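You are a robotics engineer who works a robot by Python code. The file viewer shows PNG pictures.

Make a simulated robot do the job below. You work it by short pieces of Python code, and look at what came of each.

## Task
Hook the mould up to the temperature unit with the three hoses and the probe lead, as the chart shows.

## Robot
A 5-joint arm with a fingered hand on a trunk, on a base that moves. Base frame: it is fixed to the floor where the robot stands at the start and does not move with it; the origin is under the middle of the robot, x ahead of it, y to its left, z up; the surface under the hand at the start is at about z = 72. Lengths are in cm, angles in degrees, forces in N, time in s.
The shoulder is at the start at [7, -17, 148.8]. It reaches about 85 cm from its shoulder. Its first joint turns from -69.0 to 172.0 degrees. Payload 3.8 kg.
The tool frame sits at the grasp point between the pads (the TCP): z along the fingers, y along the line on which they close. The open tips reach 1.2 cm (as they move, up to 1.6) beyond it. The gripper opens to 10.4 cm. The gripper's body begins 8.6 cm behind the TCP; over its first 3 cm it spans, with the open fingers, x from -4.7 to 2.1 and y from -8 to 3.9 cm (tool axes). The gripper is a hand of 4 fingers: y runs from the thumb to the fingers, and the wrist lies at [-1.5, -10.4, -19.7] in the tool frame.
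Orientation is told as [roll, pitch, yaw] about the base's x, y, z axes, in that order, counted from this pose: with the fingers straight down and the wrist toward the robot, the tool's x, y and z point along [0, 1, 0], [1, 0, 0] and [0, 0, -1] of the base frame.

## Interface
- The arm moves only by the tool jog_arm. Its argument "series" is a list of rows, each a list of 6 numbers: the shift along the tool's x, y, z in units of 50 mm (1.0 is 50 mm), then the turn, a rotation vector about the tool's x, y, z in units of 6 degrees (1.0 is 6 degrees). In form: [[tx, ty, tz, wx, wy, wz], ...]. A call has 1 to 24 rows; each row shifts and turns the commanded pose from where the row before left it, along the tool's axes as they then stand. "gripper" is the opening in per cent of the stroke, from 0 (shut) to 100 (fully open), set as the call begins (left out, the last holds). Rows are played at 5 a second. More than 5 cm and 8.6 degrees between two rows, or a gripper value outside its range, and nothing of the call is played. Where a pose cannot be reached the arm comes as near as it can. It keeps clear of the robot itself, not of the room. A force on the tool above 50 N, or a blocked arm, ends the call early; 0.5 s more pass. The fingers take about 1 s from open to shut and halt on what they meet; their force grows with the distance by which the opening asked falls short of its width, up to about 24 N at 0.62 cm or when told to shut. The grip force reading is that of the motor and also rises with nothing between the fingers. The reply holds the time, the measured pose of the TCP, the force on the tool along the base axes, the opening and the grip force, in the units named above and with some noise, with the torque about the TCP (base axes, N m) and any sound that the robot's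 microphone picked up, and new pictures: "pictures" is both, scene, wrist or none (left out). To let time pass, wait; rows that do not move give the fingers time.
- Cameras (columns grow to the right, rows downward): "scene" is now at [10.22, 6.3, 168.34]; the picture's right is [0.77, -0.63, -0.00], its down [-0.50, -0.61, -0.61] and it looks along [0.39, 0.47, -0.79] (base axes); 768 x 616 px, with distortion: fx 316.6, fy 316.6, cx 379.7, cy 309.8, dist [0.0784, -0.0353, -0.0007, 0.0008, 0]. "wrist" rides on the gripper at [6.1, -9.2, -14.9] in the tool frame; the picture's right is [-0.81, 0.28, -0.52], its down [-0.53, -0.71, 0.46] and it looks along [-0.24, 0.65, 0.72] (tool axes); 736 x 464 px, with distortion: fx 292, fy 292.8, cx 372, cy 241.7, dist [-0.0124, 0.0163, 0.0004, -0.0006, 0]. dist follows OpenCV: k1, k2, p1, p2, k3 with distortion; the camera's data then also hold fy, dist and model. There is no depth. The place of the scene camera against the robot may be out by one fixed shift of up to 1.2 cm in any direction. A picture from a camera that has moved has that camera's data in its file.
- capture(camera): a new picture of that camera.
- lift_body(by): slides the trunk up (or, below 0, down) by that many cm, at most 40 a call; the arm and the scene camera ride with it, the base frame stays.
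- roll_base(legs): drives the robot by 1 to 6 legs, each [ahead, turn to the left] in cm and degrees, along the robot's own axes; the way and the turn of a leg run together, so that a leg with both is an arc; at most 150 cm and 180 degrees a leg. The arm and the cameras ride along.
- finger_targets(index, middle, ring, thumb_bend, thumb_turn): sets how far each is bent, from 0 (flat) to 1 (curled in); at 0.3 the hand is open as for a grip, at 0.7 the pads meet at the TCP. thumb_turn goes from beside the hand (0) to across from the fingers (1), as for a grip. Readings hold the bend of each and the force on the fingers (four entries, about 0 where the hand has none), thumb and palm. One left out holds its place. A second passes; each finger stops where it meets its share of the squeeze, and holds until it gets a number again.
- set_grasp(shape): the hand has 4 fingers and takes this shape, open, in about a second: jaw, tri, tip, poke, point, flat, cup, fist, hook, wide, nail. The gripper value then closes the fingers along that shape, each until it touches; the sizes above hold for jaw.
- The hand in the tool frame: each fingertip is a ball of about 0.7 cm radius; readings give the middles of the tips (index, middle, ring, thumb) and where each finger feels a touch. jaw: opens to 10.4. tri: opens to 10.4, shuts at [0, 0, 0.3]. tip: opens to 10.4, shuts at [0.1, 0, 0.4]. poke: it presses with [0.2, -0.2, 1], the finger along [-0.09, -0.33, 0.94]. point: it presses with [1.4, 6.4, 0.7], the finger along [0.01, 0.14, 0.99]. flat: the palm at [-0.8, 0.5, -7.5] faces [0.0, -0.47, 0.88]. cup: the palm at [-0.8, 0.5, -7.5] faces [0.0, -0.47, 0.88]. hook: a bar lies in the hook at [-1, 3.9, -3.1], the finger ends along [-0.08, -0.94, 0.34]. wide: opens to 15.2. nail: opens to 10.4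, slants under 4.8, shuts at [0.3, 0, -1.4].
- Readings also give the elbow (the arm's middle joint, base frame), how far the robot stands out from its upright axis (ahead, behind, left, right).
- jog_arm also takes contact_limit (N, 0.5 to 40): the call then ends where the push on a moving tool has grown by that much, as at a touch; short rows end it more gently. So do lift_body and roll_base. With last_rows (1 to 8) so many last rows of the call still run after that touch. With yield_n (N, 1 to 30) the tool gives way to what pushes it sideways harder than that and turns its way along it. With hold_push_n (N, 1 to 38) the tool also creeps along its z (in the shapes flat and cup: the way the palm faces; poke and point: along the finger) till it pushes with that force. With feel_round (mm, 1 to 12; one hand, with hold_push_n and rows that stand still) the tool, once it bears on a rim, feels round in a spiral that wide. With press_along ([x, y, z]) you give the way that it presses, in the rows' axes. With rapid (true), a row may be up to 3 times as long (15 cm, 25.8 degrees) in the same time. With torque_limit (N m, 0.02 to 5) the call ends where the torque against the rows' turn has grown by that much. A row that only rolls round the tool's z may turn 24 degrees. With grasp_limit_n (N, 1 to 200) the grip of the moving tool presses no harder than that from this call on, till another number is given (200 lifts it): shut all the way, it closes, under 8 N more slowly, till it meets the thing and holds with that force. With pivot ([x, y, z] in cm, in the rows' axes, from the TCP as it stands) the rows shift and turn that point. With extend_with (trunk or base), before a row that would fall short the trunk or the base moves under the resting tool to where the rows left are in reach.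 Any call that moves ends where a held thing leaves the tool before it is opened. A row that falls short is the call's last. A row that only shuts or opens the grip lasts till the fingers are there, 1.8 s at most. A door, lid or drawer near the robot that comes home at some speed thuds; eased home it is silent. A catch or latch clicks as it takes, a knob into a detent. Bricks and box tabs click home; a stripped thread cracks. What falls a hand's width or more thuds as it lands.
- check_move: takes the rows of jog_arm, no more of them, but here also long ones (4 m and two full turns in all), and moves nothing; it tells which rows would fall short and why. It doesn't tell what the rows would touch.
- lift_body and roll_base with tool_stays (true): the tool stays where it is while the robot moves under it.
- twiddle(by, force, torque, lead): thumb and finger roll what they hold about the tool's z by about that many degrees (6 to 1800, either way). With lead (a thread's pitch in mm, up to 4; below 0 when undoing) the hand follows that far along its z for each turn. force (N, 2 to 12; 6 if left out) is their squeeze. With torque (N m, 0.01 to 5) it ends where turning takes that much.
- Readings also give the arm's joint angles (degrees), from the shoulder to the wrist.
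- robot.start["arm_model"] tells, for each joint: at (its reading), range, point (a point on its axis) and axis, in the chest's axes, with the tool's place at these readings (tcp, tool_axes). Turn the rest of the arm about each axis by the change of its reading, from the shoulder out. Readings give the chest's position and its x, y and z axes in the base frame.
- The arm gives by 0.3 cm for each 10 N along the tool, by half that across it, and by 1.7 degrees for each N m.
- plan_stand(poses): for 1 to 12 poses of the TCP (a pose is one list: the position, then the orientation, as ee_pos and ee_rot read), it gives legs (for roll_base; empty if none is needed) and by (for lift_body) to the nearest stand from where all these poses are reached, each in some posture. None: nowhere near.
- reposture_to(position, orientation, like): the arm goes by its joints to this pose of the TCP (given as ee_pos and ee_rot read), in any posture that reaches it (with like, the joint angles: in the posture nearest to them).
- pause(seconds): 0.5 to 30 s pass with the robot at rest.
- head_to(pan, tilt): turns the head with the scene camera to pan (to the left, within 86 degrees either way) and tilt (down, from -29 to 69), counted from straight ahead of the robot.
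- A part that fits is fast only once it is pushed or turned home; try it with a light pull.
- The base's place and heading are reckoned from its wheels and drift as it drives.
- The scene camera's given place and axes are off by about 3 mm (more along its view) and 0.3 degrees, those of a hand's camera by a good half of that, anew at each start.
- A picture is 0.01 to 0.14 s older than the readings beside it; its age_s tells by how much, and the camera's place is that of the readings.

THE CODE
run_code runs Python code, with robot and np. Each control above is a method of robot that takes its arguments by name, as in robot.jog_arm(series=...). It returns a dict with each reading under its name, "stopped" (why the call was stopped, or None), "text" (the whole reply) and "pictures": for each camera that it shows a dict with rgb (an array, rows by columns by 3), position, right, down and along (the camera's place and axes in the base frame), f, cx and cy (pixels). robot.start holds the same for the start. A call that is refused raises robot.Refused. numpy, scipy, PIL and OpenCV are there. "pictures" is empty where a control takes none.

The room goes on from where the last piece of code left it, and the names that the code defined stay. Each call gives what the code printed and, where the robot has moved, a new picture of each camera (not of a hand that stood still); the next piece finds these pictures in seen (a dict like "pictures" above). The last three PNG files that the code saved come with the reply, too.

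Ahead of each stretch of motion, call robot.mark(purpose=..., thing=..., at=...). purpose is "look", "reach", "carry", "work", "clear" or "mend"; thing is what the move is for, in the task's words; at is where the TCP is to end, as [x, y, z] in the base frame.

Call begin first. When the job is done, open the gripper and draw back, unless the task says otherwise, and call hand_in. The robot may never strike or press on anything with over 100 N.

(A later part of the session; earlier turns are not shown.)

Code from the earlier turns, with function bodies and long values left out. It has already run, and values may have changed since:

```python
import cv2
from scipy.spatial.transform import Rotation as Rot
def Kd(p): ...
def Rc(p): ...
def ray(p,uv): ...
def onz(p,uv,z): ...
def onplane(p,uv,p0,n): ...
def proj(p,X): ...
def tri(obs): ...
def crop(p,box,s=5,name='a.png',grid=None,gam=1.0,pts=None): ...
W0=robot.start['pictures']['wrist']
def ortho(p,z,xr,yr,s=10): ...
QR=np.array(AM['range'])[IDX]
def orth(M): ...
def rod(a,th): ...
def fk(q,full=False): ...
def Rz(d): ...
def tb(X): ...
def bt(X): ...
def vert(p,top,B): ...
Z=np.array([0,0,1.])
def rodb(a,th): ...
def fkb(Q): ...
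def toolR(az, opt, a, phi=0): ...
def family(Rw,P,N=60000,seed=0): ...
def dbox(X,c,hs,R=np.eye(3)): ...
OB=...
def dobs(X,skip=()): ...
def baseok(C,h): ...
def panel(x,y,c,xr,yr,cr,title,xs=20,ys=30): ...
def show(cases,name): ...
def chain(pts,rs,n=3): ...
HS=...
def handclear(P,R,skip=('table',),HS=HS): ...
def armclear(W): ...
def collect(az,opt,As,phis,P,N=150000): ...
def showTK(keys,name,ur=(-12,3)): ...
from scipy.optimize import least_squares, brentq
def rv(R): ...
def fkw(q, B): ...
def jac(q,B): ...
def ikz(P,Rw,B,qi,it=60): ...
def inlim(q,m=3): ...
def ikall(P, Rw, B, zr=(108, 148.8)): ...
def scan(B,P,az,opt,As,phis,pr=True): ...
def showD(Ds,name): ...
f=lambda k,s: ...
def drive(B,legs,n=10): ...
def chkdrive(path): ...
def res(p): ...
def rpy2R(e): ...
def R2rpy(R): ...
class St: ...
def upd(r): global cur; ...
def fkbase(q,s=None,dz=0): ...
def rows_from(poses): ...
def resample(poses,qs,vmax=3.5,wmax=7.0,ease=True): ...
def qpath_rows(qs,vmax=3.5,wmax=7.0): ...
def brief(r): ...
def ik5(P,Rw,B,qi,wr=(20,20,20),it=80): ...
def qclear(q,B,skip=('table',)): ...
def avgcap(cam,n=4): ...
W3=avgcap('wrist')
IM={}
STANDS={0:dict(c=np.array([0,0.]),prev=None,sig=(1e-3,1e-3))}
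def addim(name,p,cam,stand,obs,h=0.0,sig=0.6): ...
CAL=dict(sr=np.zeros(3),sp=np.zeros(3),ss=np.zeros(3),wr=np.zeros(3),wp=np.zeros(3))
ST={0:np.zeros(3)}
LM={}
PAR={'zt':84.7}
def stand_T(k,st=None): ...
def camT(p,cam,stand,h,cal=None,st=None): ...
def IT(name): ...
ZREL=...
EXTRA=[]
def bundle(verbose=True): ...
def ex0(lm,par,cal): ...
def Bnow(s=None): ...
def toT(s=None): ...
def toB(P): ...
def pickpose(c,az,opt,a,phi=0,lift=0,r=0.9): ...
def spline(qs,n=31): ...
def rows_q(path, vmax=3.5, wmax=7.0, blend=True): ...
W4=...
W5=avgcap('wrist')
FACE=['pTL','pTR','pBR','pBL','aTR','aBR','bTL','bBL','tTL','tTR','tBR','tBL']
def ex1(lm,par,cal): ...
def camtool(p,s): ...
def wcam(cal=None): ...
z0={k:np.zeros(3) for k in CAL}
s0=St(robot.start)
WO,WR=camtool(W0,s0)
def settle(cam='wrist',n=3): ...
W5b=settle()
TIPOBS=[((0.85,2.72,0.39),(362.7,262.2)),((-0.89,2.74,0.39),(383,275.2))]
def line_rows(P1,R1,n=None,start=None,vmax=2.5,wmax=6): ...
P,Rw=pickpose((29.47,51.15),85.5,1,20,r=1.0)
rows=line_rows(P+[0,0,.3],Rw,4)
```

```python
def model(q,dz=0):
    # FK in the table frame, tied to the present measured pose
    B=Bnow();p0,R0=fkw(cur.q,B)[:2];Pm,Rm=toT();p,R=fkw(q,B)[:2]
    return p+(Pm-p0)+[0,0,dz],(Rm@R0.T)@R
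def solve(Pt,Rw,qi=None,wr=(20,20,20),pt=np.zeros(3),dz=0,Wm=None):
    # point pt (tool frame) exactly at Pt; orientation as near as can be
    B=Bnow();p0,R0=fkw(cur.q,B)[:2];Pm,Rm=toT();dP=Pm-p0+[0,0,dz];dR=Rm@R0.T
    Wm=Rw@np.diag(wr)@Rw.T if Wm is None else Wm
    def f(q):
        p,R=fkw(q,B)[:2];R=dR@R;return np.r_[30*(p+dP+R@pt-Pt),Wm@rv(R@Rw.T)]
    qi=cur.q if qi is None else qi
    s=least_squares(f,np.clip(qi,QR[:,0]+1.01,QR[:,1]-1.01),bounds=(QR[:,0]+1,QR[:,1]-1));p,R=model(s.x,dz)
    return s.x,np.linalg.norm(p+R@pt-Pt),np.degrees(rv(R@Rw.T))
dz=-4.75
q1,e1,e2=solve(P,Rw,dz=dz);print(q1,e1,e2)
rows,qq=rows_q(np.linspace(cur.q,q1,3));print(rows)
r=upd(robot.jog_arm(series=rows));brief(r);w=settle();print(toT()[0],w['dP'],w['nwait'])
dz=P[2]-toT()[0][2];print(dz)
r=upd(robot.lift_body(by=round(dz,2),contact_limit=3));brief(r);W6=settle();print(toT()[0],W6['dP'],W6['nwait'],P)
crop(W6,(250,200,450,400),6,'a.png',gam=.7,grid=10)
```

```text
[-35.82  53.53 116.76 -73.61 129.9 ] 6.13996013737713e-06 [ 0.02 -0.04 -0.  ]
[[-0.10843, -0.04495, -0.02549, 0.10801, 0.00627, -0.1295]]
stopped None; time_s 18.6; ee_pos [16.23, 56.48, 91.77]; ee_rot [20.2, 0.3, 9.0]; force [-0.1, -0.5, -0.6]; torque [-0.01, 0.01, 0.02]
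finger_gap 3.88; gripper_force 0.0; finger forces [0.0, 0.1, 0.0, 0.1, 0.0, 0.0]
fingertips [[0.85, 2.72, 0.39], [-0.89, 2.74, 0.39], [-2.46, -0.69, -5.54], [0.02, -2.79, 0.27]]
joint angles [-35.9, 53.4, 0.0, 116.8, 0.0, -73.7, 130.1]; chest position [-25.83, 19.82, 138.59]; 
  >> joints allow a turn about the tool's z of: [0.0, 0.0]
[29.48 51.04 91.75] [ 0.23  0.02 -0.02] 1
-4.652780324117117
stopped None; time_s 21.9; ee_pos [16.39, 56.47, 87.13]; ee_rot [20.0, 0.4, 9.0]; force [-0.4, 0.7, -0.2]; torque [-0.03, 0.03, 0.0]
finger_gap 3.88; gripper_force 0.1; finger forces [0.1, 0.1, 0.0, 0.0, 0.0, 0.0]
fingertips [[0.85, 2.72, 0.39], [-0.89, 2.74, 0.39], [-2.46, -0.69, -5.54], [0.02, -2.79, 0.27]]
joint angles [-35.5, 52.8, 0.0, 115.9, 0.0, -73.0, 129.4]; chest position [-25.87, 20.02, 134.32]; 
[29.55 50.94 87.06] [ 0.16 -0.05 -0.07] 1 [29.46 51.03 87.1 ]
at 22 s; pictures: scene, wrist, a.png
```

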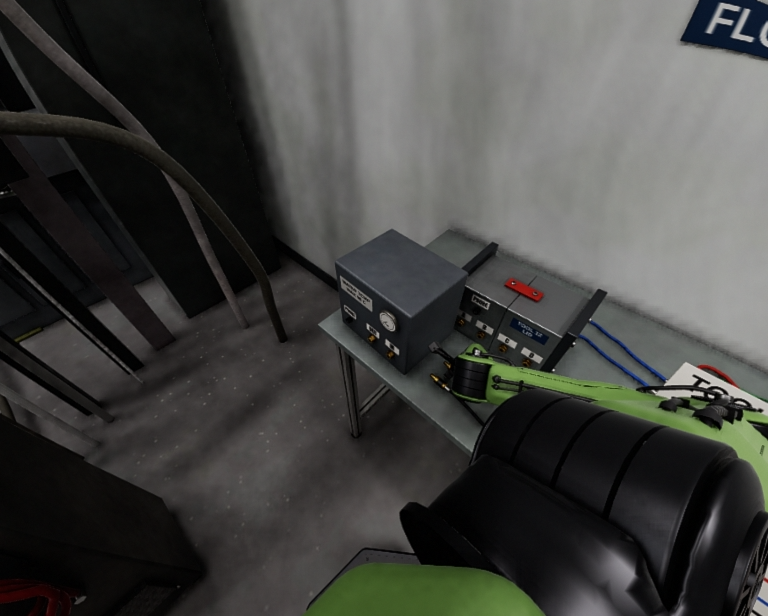

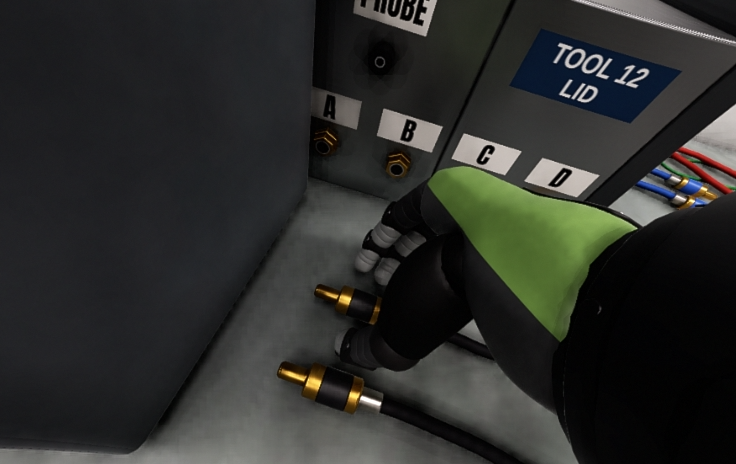

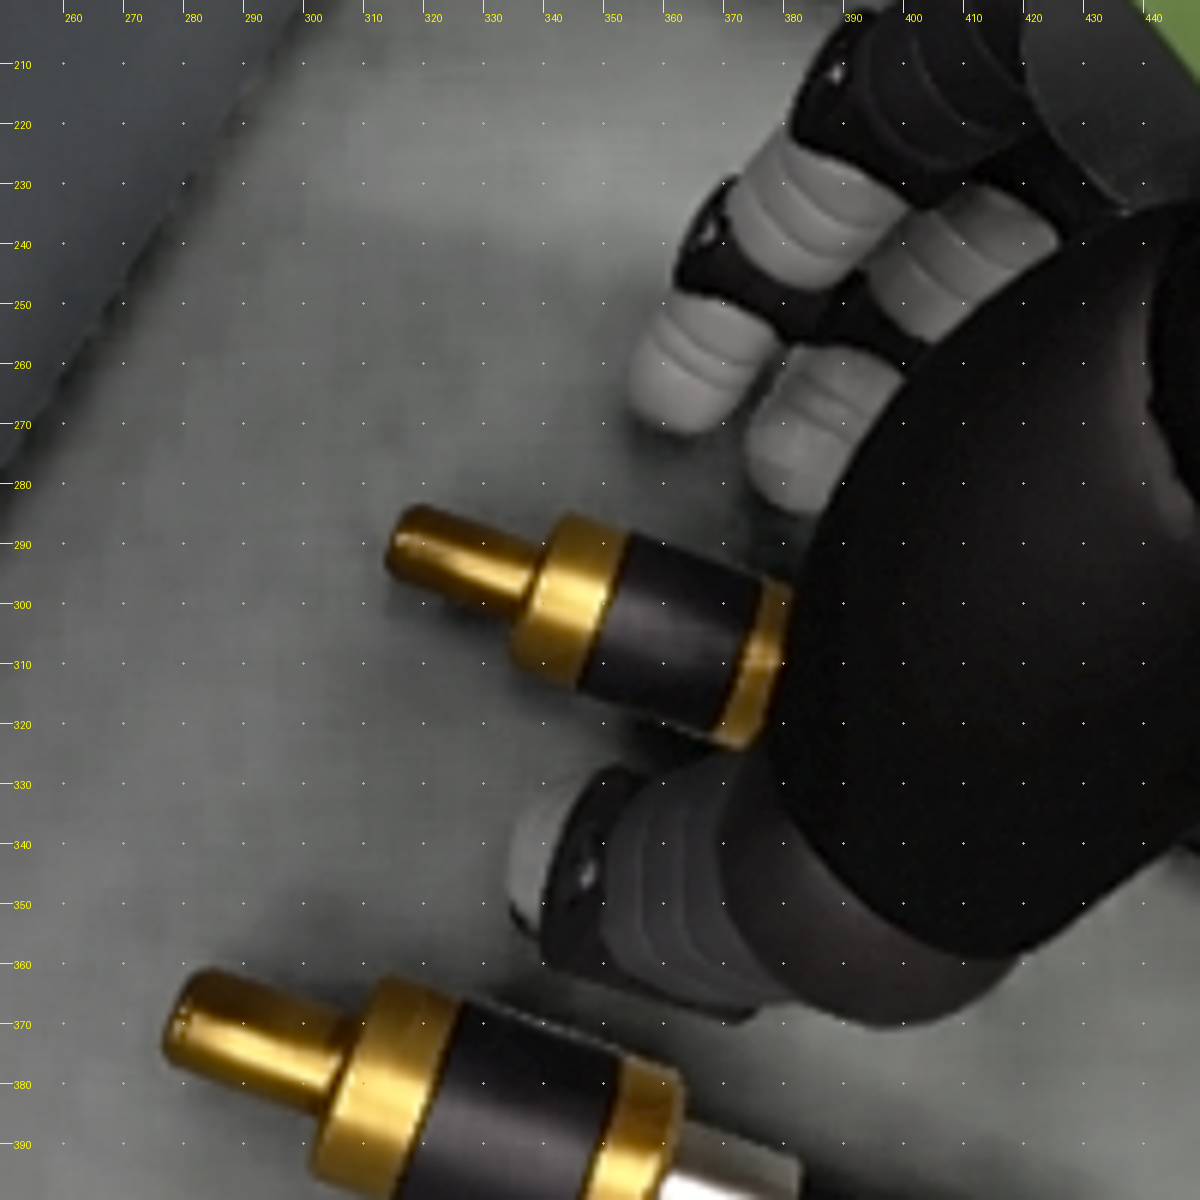

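```python
crop(W6,(300,0,500,200),7,'a.png',gam=.55,grid=10)
crop(W6,(440,10,700,220),5,'b.png',gam=.6,grid=10)
```

```text
at 22 s; pictures: a.png, b.png
```

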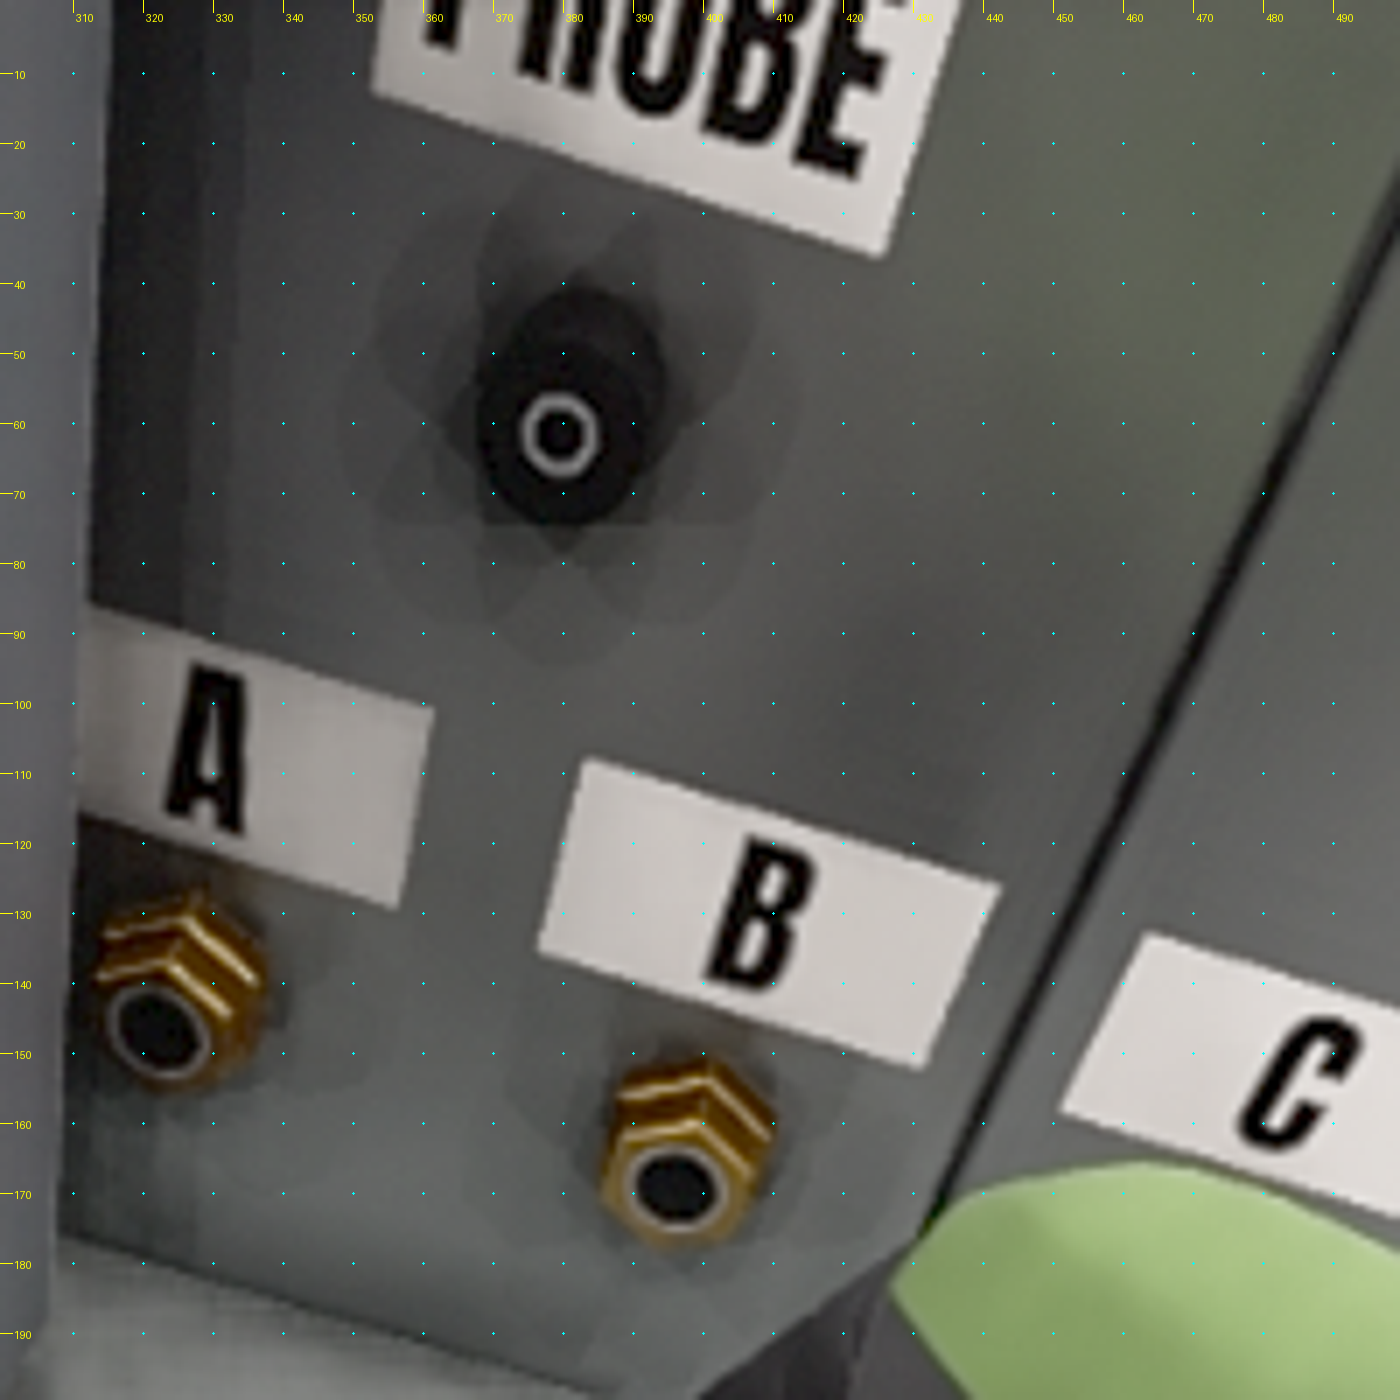

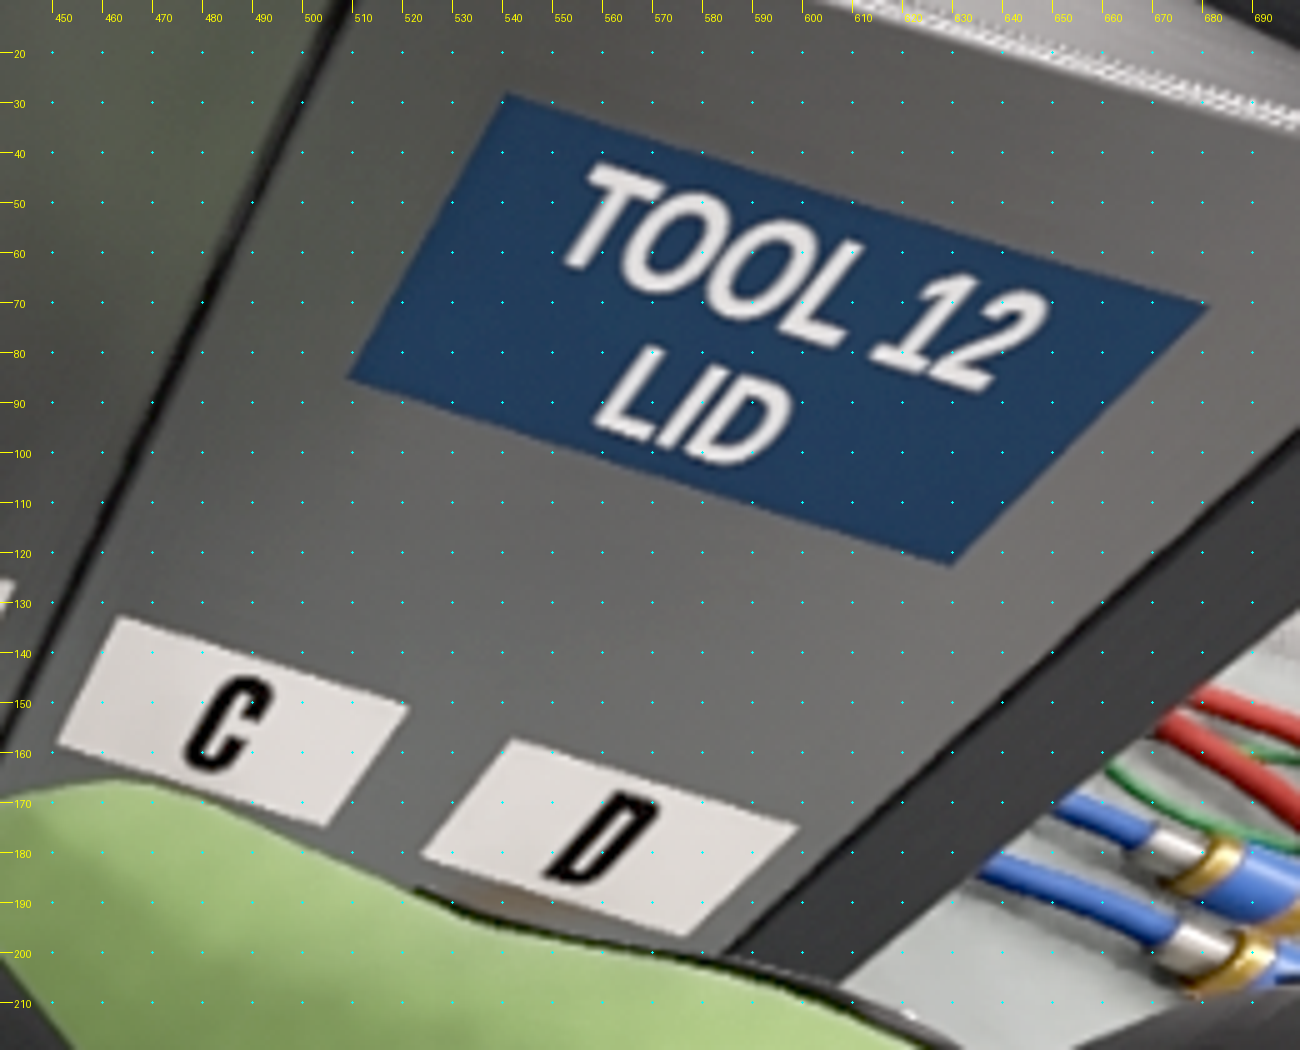

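```python
ob=dict(hA=(321.9,146.6),hB=(396.3,169.3),hP=(379.4,61.6),aTR=(361.7,100.6),aBR=(356.3,129.6),bTL=(382.9,107.5),bTR=(442.7,126),bBR=(431,152.6),bBL=(376.3,135.3),lcTL=(463,132.5),lcTR=(521.7,151),lcBR=(504.7,175),lcBL=(450.7,158.2),ldTL=(542,157),ldTR=(599.5,174.8),ldBR=(576.8,196.8),ldBL=(523.5,180.6),pBL=(352.3,12.8),pBR=(425.7,36.5),tTL=(540.8,27.8),tTR=(682,70.6),tBR=(629.7,123),tBL=(508.6,85),k2t=(315,288.3),k2f=(338.8,298),k1t=(279,368),k1f=(307,377))
STANDS[4]=dict(c=cur.C[:2].copy(),prev=3,sig=(.1,.1));ST[4]=ST[3].copy();stand=4
addim('W6',W6,'wrist',4,ob)
for k in ob:
    if k not in LM: LM[k]=onplane(IT('W6'),ob[k],[PAR['uf']-(1 if k=='hB' else 0),0,0],np.array([1.,0,0]))
FACE+=['bTR','bBR','lcTL','lcTR','lcBR','lcBL','ldTL','ldTR','ldBR','ldBL']
def ex2(lm,par,cal):
    e=[(lm[k][2]-lm['bTL'][2])/.03 for k in('bTR','lcTL','lcTR','ldTL','ldTR')]+[(lm[k][2]-lm['bBL'][2])/.03 for k in('bBR','lcBL','lcBR','ldBL','ldBR')]
    e+=[(lm['hA'][2]-lm['hB'][2])/.02,(lm['hA'][0]-lm['hB'][0]-par['kf']*6)/.02,(lm['hB'][1]-(lm['bTL'][1]+lm['bTR'][1]+lm['bBL'][1]+lm['bBR'][1])/4)/.03]
    return e
EXTRA.append(ex2)
bundle();zt=PAR['zt']
for k in list(ob)+['uTBR']: print(k,LM[k],end='; ')
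P,R=toT();print('\nTCP',P,[ (P+R@t)[2]-zt for t in cur.tips])
print('plug in tool',[(LM[k]-P)@R for k in('k2t','k2f','k2r')])
```

```text
CAL {'sr': array([0.04, 0.18, 0.01]), 'sp': array([0.05, 0.08, 0.27]), 'ss': array([ 0.03, -0.12, -0.15]), 'wr': array([-0.03, -0.01,  0.08]), 'wp': array([ 0.27, -0.14, -0.15])} 
ST {0: array([-0.,  0., -0.]), 1: array([-0.07,  0.49, -0.07]), 2: array([ 0.01,  0.58, -0.12]), 3: array([-0.03,  0.67, -0.01]), 4: array([-0.01,  0.69, -0.07])} 
PAR {'zt': 85.39554793013131, 'uf': 40.94038367837019, 'kf': -0.003758343795649497}
S0 rms 0.24 uBFR [0.77 0.09]
S1 rms 0.27 uTFR [ 0.92 -0.26]
S2 rms 0.38 u2t [-0.04 -0.9 ]
W0 rms 0.33 g2t [-0.49  0.29]
S3 rms 0.26 uBFR [-0.73  0.08]
W4 rms 0.29 mTBR [ 0.85 -0.39]
W5 rms 0.30 pBL [0.12 0.69]
W6 rms 0.20 k1f [-0.31  0.61]
hA [39.87 57.84 89.62]; hB [39.89 51.75 89.62]; hP [39.8  54.77 96.71]; aTR [40.91 55.57 93.56]; aBR [40.91 55.55 91.31]; bTL [40.92 53.99 93.55]; bTR [40.93 49.52 93.55]; bBR [40.93 49.54 91.3 ]; bBL [40.92 53.98 91.31]; lcTL [40.94 47.99 93.54]; lcTR [40.96 43.5  93.54]; lcBR [40.96 43.5  91.31]; lcBL [40.94 47.95 91.31]; ldTL [40.96 41.95 93.55]; ldTR [40.98 37.49 93.55]; ldBR [40.98 37.47 91.32]; ldBL [40.96 41.94 91.31]; pBL [40.91 57.   98.33]; pBR [40.92 52.53 98.32]; tTL [ 40.95  46.73 100.26]; tTR [ 40.97  38.69 100.25]; tBR [40.98 38.69 97.26]; tBL [40.95 46.73 97.26]; k2t [29.65 54.78 86.37]; k2f [29.5  53.14 86.35]; k1t [24.5  55.09 86.37]; k1f [24.39 53.51 86.41]; uTBR [ 38.44  58.64 107.79]; 
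TCP [29.46 51.53 87.06] [1.571425579296971, 0.9798630470432528, 6.047070827237619, 1.440814158979137]
plug in tool [array([ 2.82, -0.08,  1.76]), array([ 1.26, -0.1 ,  1.22]), array([-1.31,  0.  ,  0.24])]
at 22 s; pictures: none, as the robot has not moved
```

```python
r=upd(robot.lift_body(by=-0.35,contact_limit=2));brief(r);w=settle();P,R=toT();print(P,[ (P+R@t)[2]-zt for t in cur.tips])
r=upd(robot.jog_arm(series=[[0]*6]*3,gripper=0));brief(r)
W7=settle();print(toT()[0]);crop(W7,(280,220,440,380),8,'a.png',gam=.7,grid=10)
```

```text
stopped None; time_s 22.7; ee_pos [16.39, 56.42, 86.64]; ee_rot [20.1, 0.5, 9.0]; force [-0.3, -0.2, -0.4]; torque [0.0, 0.02, -0.02]
finger_gap 3.88; gripper_force 0.0; finger forces [0.0, 0.0, 0.1, 0.0, 0.1, 0.0]
fingertips [[0.85, 2.72, 0.39], [-0.89, 2.74, 0.39], [-2.46, -0.69, -5.54], [0.02, -2.79, 0.27]]
joint angles [-35.7, 53.1, 0.0, 116.3, 0.0, -73.3, 129.8]; chest position [-25.94, 19.94, 133.73]; 
[29.36 51.58 86.65] [1.1657710102251713, 0.5704573920697555, 5.625649448052826, 1.0268537263460331]
stopped None; time_s 24.6; ee_pos [16.36, 56.44, 86.77]; ee_rot [20.2, 0.5, 9.1]; force [0.4, -0.2, 2.7]; torque [0.06, 0.0, 0.02]
finger_gap 0.89; gripper_force 24.2; finger forces [11.2, 10.4, 0.1, 0.0, 20.0, 0.0]
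fingertips [[0.78, 1.08, 0.37], [-0.93, 1.25, 0.45], [-2.56, -0.71, -6.0], [0.03, -1.22, 0.34]]
joint angles [-35.8, 53.2, 0.0, 116.4, 0.0, -73.2, 130.0]; chest position [-25.98, 19.91, 133.76]; 
  >> mean force: [0.08, 0.03, 0.42]
  >> touch: [[0.65, 0.73, 0.58], [-0.95, 0.84, 0.44], -, [-0.02, -0.81, 0.4]]
  >> joints allow a turn about the tool's z of: [0.0, 0.0]
[29.38 51.72 86.84]
at 25 s; pictures: scene, wrist, a.png
```

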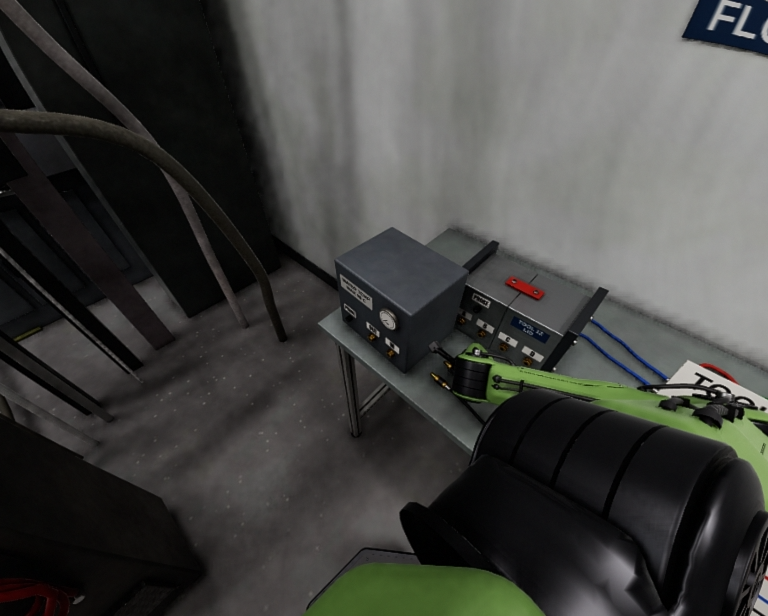

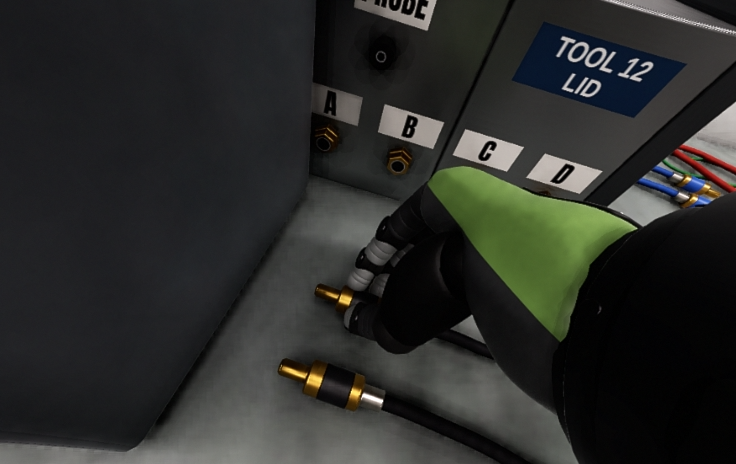

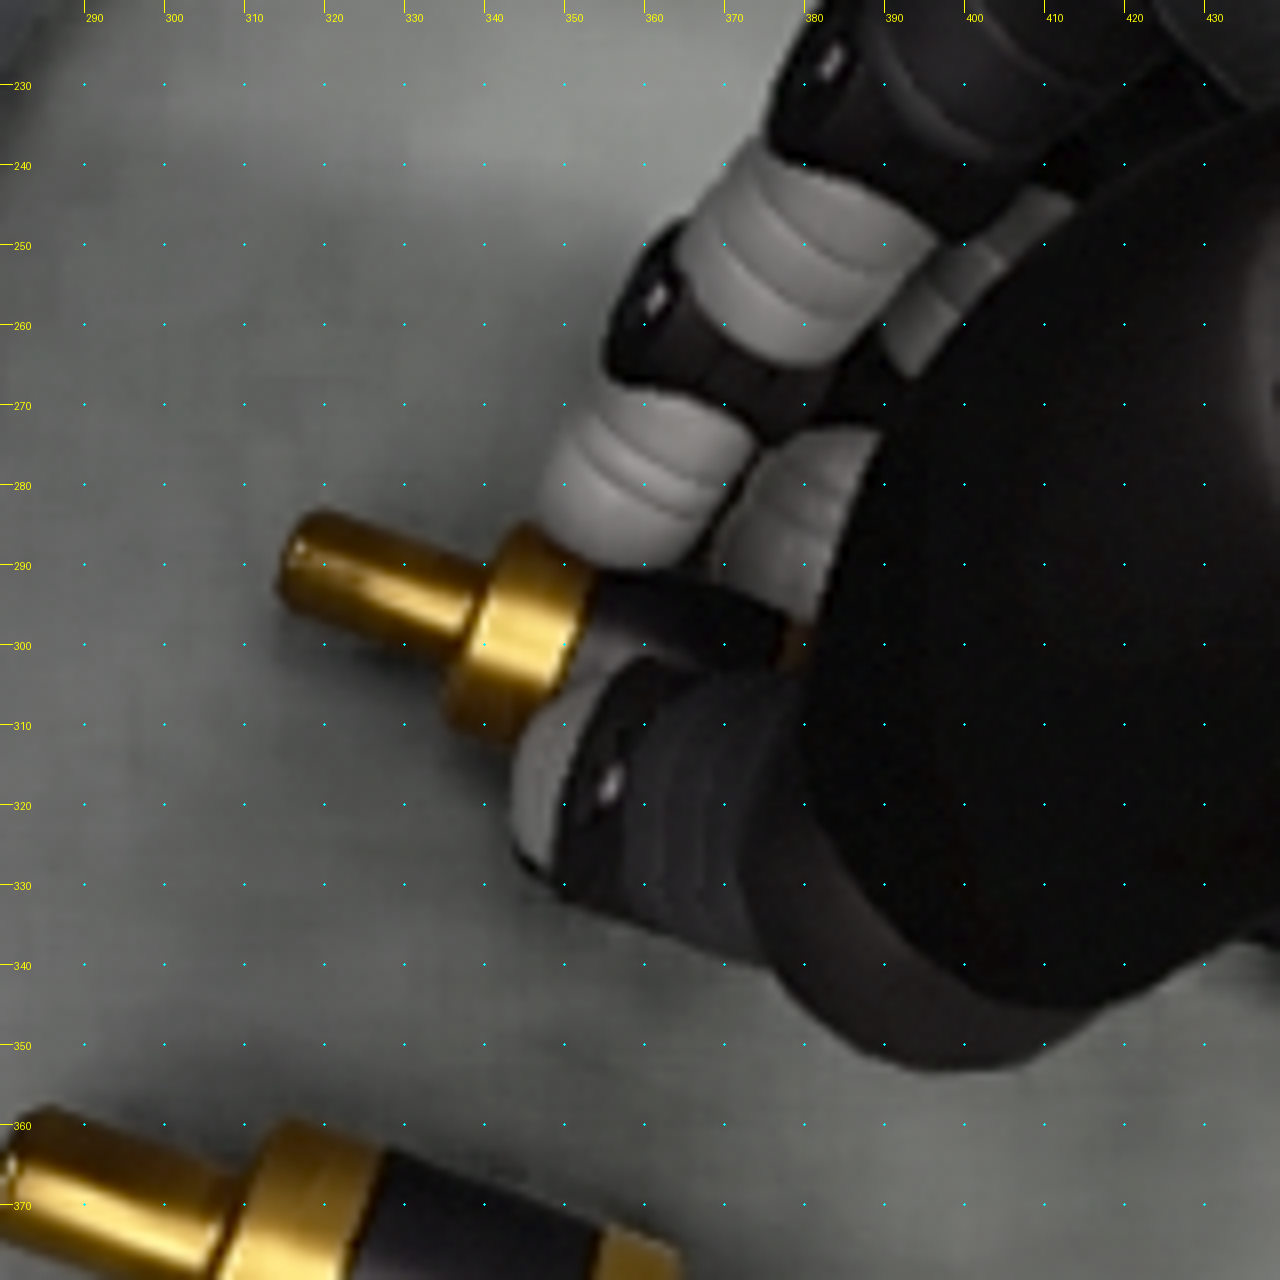

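```python
zt=PAR['zt']
def setOB():
    OB.update({'unit':(np.array([29.95,70.8,zt+11.2]),np.array([9.5,11.95,11.2]),Rz(-3.2)),
    'mould':(np.array([48.35,48.75,zt+8.15]),np.array([7.4,12,8.15]),np.eye(3)),
    'plateR':(np.array([49.3,35.85,zt+9.25]),np.array([8.4,.9,9.25]),np.eye(3)),
    'plateL':(np.array([49.3,61.65,zt+9.25]),np.array([8.4,.9,9.25]),np.eye(3)),
    'table':(np.array([48.2,27.3,zt-2]),np.array([31.8,60.5,2]),np.eye(3))})
setOB()
HOLE={'A':LM['hA'].copy(),'B':LM['hB'].copy(),'C':LM['hB']+[.03,-6.02,0],'D':LM['hB']+[.05,-12.04,0],'P':LM['hP'].copy()}
B=Bnow();print(B)
for h in (83,76,70,64,58):
    print(h);scan((B[0],B[1],0,h),HOLE['D']-[3,0,0],0,1,[20],range(-20,40,4))
```

```text
[-20.54  26.19 133.76  82.91]
83
  a 20 phi -16 q [   1.   34.   61. -111.  161.] z 145.3 armclear -1.0 hand -0.4
76
  a 20 phi -4 q [   2.   31.   68. -104.  161.] z 146.8 armclear 2.5 hand 2.5
70
  a 20 phi 4 q [   2.   30.   77. -103.  160.] z 145.5 armclear 5.1 hand 2.5
64
  a 20 phi 12 q [   3.   27.   83. -101.  158.] z 144.4 armclear 8.0 hand 2.5
58
  a 20 phi 20 q [  4.  24.  85. -96. 155.] z 144.2 armclear 10.3 hand 2.5
at 25 s; pictures: none, as the robot has not moved
```

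```python
def Rwith(d_tool,az,phi,opt):
    # tool orientation that lays the in-hand plug axis d_tool along azimuth az, rolled by phi
    a=np.degrees(np.arctan2(d_tool[2],opt*d_tool[0]));R=toolR(az,opt,a,phi)
    d0=R.T@np.array([np.cos(np.radians(az)),np.sin(np.radians(az)),0]);ax=np.cross(d_tool,d0)
    return R@Rot.from_rotvec(ax).as_matrix()
HELD=dict(d=np.array([np.cos(np.radians(20)),0,np.sin(np.radians(20))]),tip=np.array([2.78,-.03,1.5]),opt=1)
def heldHS():
    if not HELD: return HS
    return np.vstack([HS,[np.r_[HELD['tip']-HELD['d']*s,r] for s,r in((.4,.45),(2.2,1.),(3.7,1.),(5.2,.6))]])
def qclear(q,B,skip=('table','foot')):
    p,R,W,_=fkw(q,B);return round(handclear(p,R,skip,heldHS()),1),round(armclear(W[None])[0],1)
def ikplug(tipP,d,B,qi,held=None,wd=30):
    held=held or HELD
    def f(q):
        p,R=fkw(q,B)[:2];return np.r_[p+R@held['tip']-tipP,wd*(R@held['d']-d)]
    s=least_squares(f,np.clip(qi,QR[:,0]+1.01,QR[:,1]-1.01),bounds=(QR[:,0]+1,QR[:,1]-1));R=fkw(s.x,B)[1]
    z=R[:,2]-d*(R[:,2]@d);phi=np.degrees(np.arctan2(z@np.cross(Z,d),-z[2]))
    return s.x,np.linalg.norm(s.fun),phi
dM=np.array([np.cos(np.radians(.2)),np.sin(np.radians(.2)),0])
for h,z in ((67,145),(67,143),(67,147),(64,145)):
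    B2=np.array([B[0],B[1],z,h]);print(h,z,'turn clear',[qclear(cur.q,[B[0],B[1],z,hh]) for hh in np.linspace(B[3],h,4)])
    qi=np.array([2,29,80,-102,159.])
    for s in (-3,-1,0,1.6):
        q,e,ph=ikplug(HOLE['D']+dM*s,dM,B2,qi);print('  ',s,q,round(e,3),round(ph,1),qclear(q,B2), 'cond',np.linalg.svd(jac(q,B2)*np.array([1,1,1,20,20,20])[:,None])[1][-1].round(1))
B2=np.array([B[0],B[1],145,67]);qD=ikplug(HOLE['D']-dM*2,dM,B2,qi)[0]
for q in np.linspace(cur.q,qD,9): p,R=fkw(q,B2)[:2];print(p,R@HELD['d'],qclear(q,B2))
```

```text
67 145 turn clear [(4.2, 12.3), (5.3, 14.2), (3.8, 14.2), (2.6, 13.3)]
   -3 [  -1.8    26.99   86.47 -103.49  161.35] 0.0 9.9 (4.0, 7.4) cond 12.0
   -1 [   0.86   28.07   82.   -102.4   159.51] 0.0 8.6 (2.0, 6.9) cond 11.5
   0 [   2.19   28.59   79.72 -101.68  158.6 ] 0.0 8.1 (1.0, 6.6) cond 11.3
   1.6 [   4.33   29.4    75.98 -100.3   157.16] 0.0 7.5 (-0.6, 6.3) cond 10.9
67 143 turn clear [(4.2, 11.5), (5.3, 13.0), (3.7, 13.2), (2.6, 12.3)]
   -3 [  -1.43   27.84   89.57 -108.17  160.52] 0.0 8.3 (4.0, 6.9) cond 12.1
   -1 [   1.12   28.95   85.19 -106.99  158.67] 0.0 7.2 (2.0, 6.3) cond 11.7
   0 [   2.39   29.48   82.96 -106.25  157.77] 0.0 6.7 (1.0, 6.1) cond 11.5
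   1.6 [   4.43   30.31   79.31 -104.84  156.34] 0.0 6.1 (-0.6, 5.8) cond 11.1
67 147 turn clear [(4.2, 13.4), (5.7, 15.6), (4.1, 15.1), (2.6, 14.3)]
   -3 [ -2.    26.15  83.12 -98.65 162.11] 0.0 11.4 (4.0, 8.0) cond 11.8
   -1 [  0.78  27.21  78.56 -97.62 160.26] 0.0 10.2 (2.0, 7.4) cond 11.3
   0 [  2.16  27.72  76.22 -96.92 159.34] 0.0 9.7 (1.0, 7.2) cond 11.0
   1.6 [  4.41  28.51  72.36 -95.56 157.89] 0.0 9.0 (-0.6, 6.9) cond 10.5
64 145 turn clear [(4.2, 12.3), (5.0, 14.4), (3.3, 13.9), (2.9, 12.5)]
   -3 [  -1.48   25.48   88.23 -100.53  160.24] 0.0 14.3 (4.0, 9.1) cond 12.2
   -1 [  1.3   26.52  83.8  -99.7  158.44] 0.0 13.0 (2.0, 8.5) cond 11.8
   0 [  2.68  27.02  81.53 -99.1  157.55] 0.0 12.4 (1.0, 8.2) cond 11.6
   1.6 [  4.91  27.79  77.8  -97.91 156.13] 0.0 11.7 (-0.6, 7.8) cond 11.2
[34.12 36.97 97.92] [0.35 0.94 0.  ] (2.6, 13.3)
[35.99 36.55 97.16] [0.51 0.86 0.04] (1.2, 12.4)
[37.32 36.21 96.26] [0.64 0.77 0.06] (0.3, 11.8)
[38.1  36.03 95.25] [0.75 0.65 0.08] (0.1, 11.6)
[38.37 36.08 94.14] [0.85 0.52 0.09] (-0.2, 11.6)
[38.13 36.43 93.01] [0.92 0.39 0.08] (-0.1, 11.8)
[37.43 37.12 91.9 ] [0.96 0.26 0.06] (0.4, 11.9)
[36.31 38.18 90.89] [0.99 0.13 0.03] (1.5, 9.6)
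[34.81 39.59 90.07] [1. 0. 0.] (3.0, 7.1)
at 25 s; pictures: none, as the robot has not moved
```

```python
robot.mark(purpose="carry",thing="black hose, first plug to port D",at=toB(HOLE['D']-dM*1.3).round(1).tolist())
r=upd(robot.lift_body(by=11.2));brief(r)
W8=settle();print(toT()[0]);crop(W8,(280,220,440,380),6,'a.png',gam=.7,grid=10)
r=upd(robot.roll_base(legs=[[0,-16]]));brief(r)
STANDS[5]=dict(c=cur.C[:2].copy(),prev=4,sig=(.5,.6));R_,t_=stand_T(4);c_=np.r_[cur.C[:2],0];ST[5]=np.r_[(R_@c_+t_-tb(c_))[:2],ST[4][2]];stand=5
W9=settle();S9=avgcap('scene');print(toT()[0],Bnow())
crop(W9,(0,0,736,464),2,'b.png',gam=.7,pts=proj(camT(W9,'wrist',5,0),list(LM.values())))
```

```text
stopped the held thing left the tool; the commanded pose is now the measured one; time_s 25.7; ee_pos [16.21, 56.37, 89.32]; ee_rot [20.2, 0.5, 9.1]; force [-0.1, -0.1, 0.2]; torque [0.01, -0.05, -0.02]
finger_gap 0.0; gripper_force 6.8; finger forces [0.0, 0.0, 0.1, 0.0, 0.0, 0.1]
fingertips [[0.9, 0.69, 0.4], [-0.9, 0.39, 0.4], [-2.48, -0.7, -5.61], [-0.01, -0.54, 0.27]]
joint angles [-35.7, 53.1, 0.0, 116.6, 0.0, -73.4, 129.8]; chest position [-25.84, 19.89, 136.5]; 
  >> stopped: the held thing left the tool; the commanded pose is now the measured one
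[29.32 51.72 89.47]
stopped None; time_s 27.3; ee_pos [24.86, 43.13, 89.29]; ee_rot [20.1, 0.5, -7.4]; force [-0.2, 0.5, 0.0]; torque [0.0, -0.04, 0.01]
finger_gap 0.0; gripper_force 23.7; finger forces [0.0, 0.0, 0.1, 0.1, 0.1, 0.1]
fingertips [[0.22, 0.86, 0.36], [-1.01, -0.14, 0.26], [-2.54, -0.37, -6.45], [0.02, 0.04, 0.14]]
joint angles [-35.7, 53.0, 0.0, 116.3, 0.0, -73.2, 129.8]; chest position [-25.94, 20.05, 136.63]; 
[34.47 36.59 89.49] [-20.47  26.32 136.63  66.55]
at 27 s; pictures: scene, wrist, a.png, b.png
```

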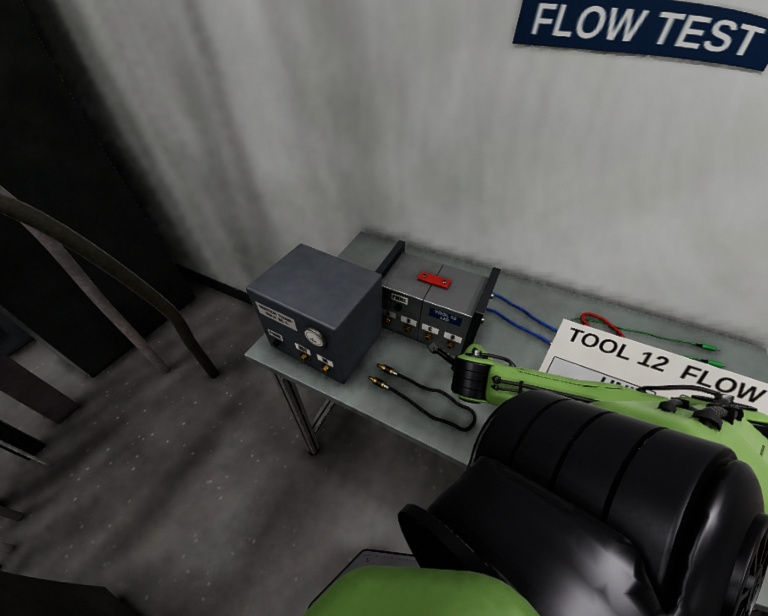

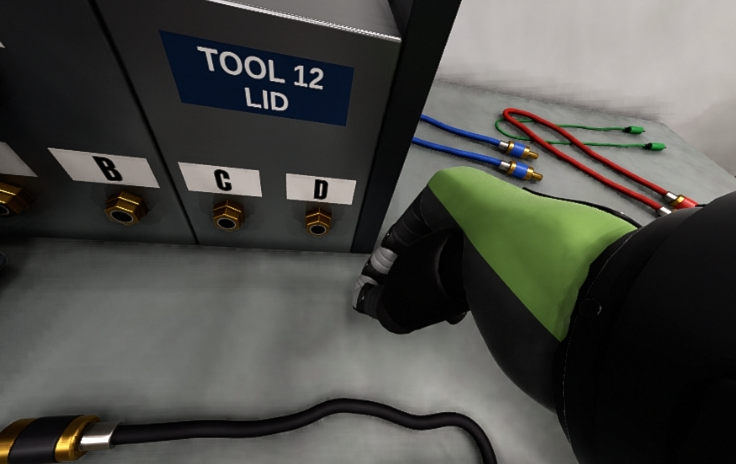

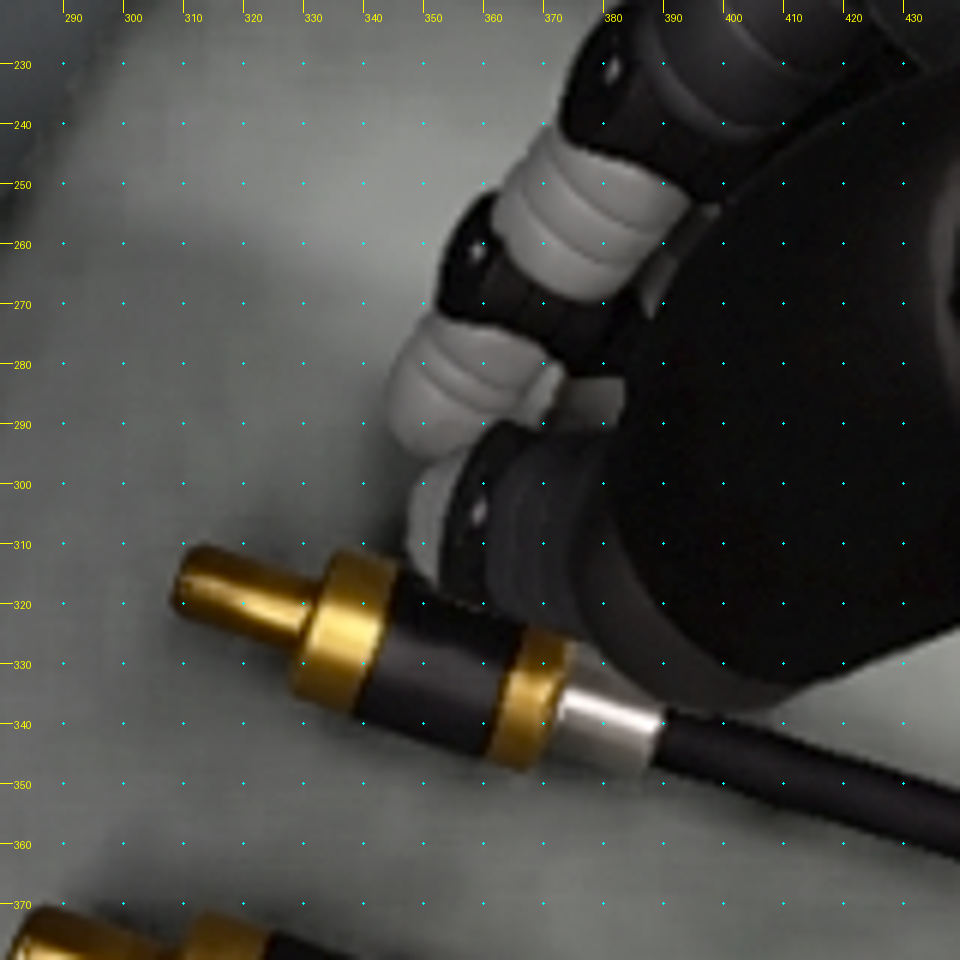

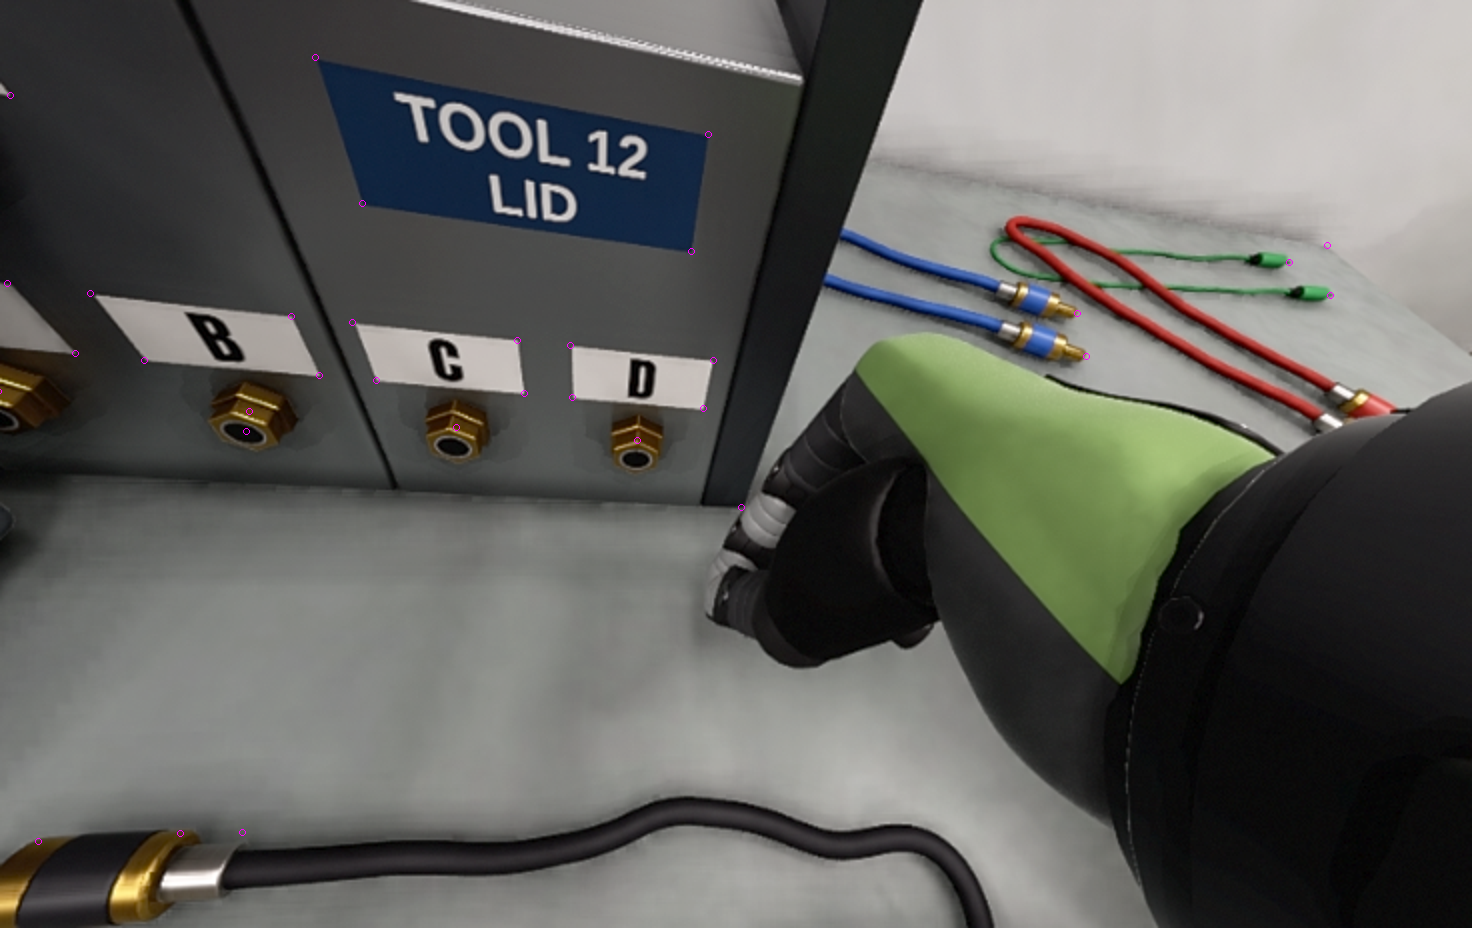

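```python
def gray(p): return cv2.cvtColor(p['rgb'],cv2.COLOR_RGB2GRAY).astype(np.float32)
from scipy.ndimage import map_coordinates, gaussian_filter
def undist(p,uv):
    K,d=Kd(p);return cv2.undistortPointsIter(np.array(uv,float).reshape(-1,1,2),K,d,None,K,(3,50,1e-9)).reshape(-1,2)
def redist(p,uv):
    K,d=Kd(p);uv=np.array(uv,float).reshape(-1,2);X=np.c_[(uv[:,0]-K[0,2])/K[0,0],(uv[:,1]-K[1,2])/K[1,1],np.ones(len(uv))]
    return cv2.projectPoints(X,np.zeros(3),np.zeros(3),K,d)[0].reshape(-1,2)
def edgeline(p,g,a,b,sign,w=4,t0=.1,t1=.9):
    a=np.array(a,float);b=np.array(b,float);L=np.linalg.norm(b-a);t=(b-a)/L;n=np.array([-t[1],t[0]]);pts=[];ss=np.arange(-w,w+.01,.25)
    for u in np.linspace(t0,t1,max(6,int(L*(t1-t0)))):
        c=a+(b-a)*u;X=c+ss[:,None]*n
        if X.min()<1 or X[:,0].max()>g.shape[1]-2 or X[:,1].max()>g.shape[0]-2: continue
        v=map_coordinates(g,[X[:,1],X[:,0]],order=1);dv=sign*np.gradient(gaussian_filter(v,2));k=np.argmax(dv)
        if dv[k]<1.0 or k<3 or k>len(ss)-4: continue
        m=slice(max(0,k-5),k+6);wt=np.clip(dv[m]-dv[k]*.4,0,None);pts.append(c+n*(ss[m]@wt/wt.sum()))
    if len(pts)<5: return None
    pts=undist(p,pts)
    vx,vy,x0,y0=cv2.fitLine(pts.astype(np.float32),cv2.DIST_HUBER,0.3,.01,.01).ravel();l=np.array([-vy,vx,vy*x0-vx*y0]);res=np.abs(pts@l[:2]+l[2])
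    return l if np.median(res)<.3 else None
RECT={'p':(['pTL','pTR','pBR','pBL'],1),'b':(['bTL','bTR','bBR','bBL'],1),'lc':(['lcTL','lcTR','lcBR','lcBL'],1),'ld':(['ldTL','ldTR','ldBR','ldBL'],1),'t':(['tTL','tTR','tBR','tBL'],-1)}
def findrects(p,pT,keys,w=4,shift=(0,0)):
    g=gray(p);out={}
    for k in keys:
        names,sg=RECT[k];c=proj(pT,[LM[n] for n in names])+shift
        for ww in (w,2):
            ls=[edgeline(p,g,c[i],c[(i+1)%4],sg,ww) for i in range(4)];got={}
            for i in range(4):
                if ls[i] is None or ls[i-1] is None: continue
                x=np.cross(ls[i],ls[i-1]);uv=redist(p,x[:2]/x[2])[0]
                if np.linalg.norm(uv-c[i])<ww*2 and 0<uv[0]<g.shape[1] and 0<uv[1]<g.shape[0]: c[i]=uv;got[names[i]]=tuple(uv.round(2))
        out.update(got)
    return out
o6=findrects(W6,IT('W6'),['b','lc','ld','t']);print({k:(np.array(v)-IM['W6']['obs'][k]).round(1).tolist() for k,v in o6.items()})
o9=findrects(W9,camT(W9,'wrist',5,0),['b','lc','ld','t']);print(o9)
crop(W9,(90,160,370,270),5,'a.png',gam=.6,grid=10,pts=list(o9.values()))
crop(S9,(360,350,490,440),10,'b.png',gam=.8,grid=10)
crop(W9,(400,90,736,230),4,'c.png',grid=10)
```

```text
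{'bTL': [0.1, 0.2], 'bTR': [-0.3, 0.2], 'bBR': [0.1, -0.4], 'bBL': [0.0, 0.1], 'lcTL': [0.3, 0.2], 'lcTR': [-0.2, -0.1], 'lcBR': [-0.2, -0.2], 'lcBL': [-0.0, 0.0], 'ldTL': [0.1, 0.2], 'ldTR': [-0.2, 0.2], 'ldBR': [-0.5, 0.1], 'ldBL': [-0.0, 0.2], 'tTL': [-0.1, 0.3], 'tTR': [-0.1, 0.0], 'tBR': [0.0, -0.0], 'tBL': [0.1, 0.3]}
{'bTL': (46.45, 147.02), 'bTR': (145.35, 158.01), 'bBR': (159.46, 187.38), 'bBL': (72.62, 179.76), 'lcTL': (177.16, 161.38), 'lcTR': (258.3, 169.97), 'lcBR': (261.62, 196.46), 'lcBL': (187.97, 189.98), 'ldTL': (285.39, 172.73), 'ldTR': (355.98, 180.16), 'ldBR': (351.06, 204.24), 'ldBL': (286.28, 198.48), 'tTL': (157.78, 29.03), 'tTR': (353.8, 67.29), 'tBR': (345.14, 125.78), 'tBL': (181.17, 102.1)}
at 27 s; pictures: a.png, b.png, c.png
```

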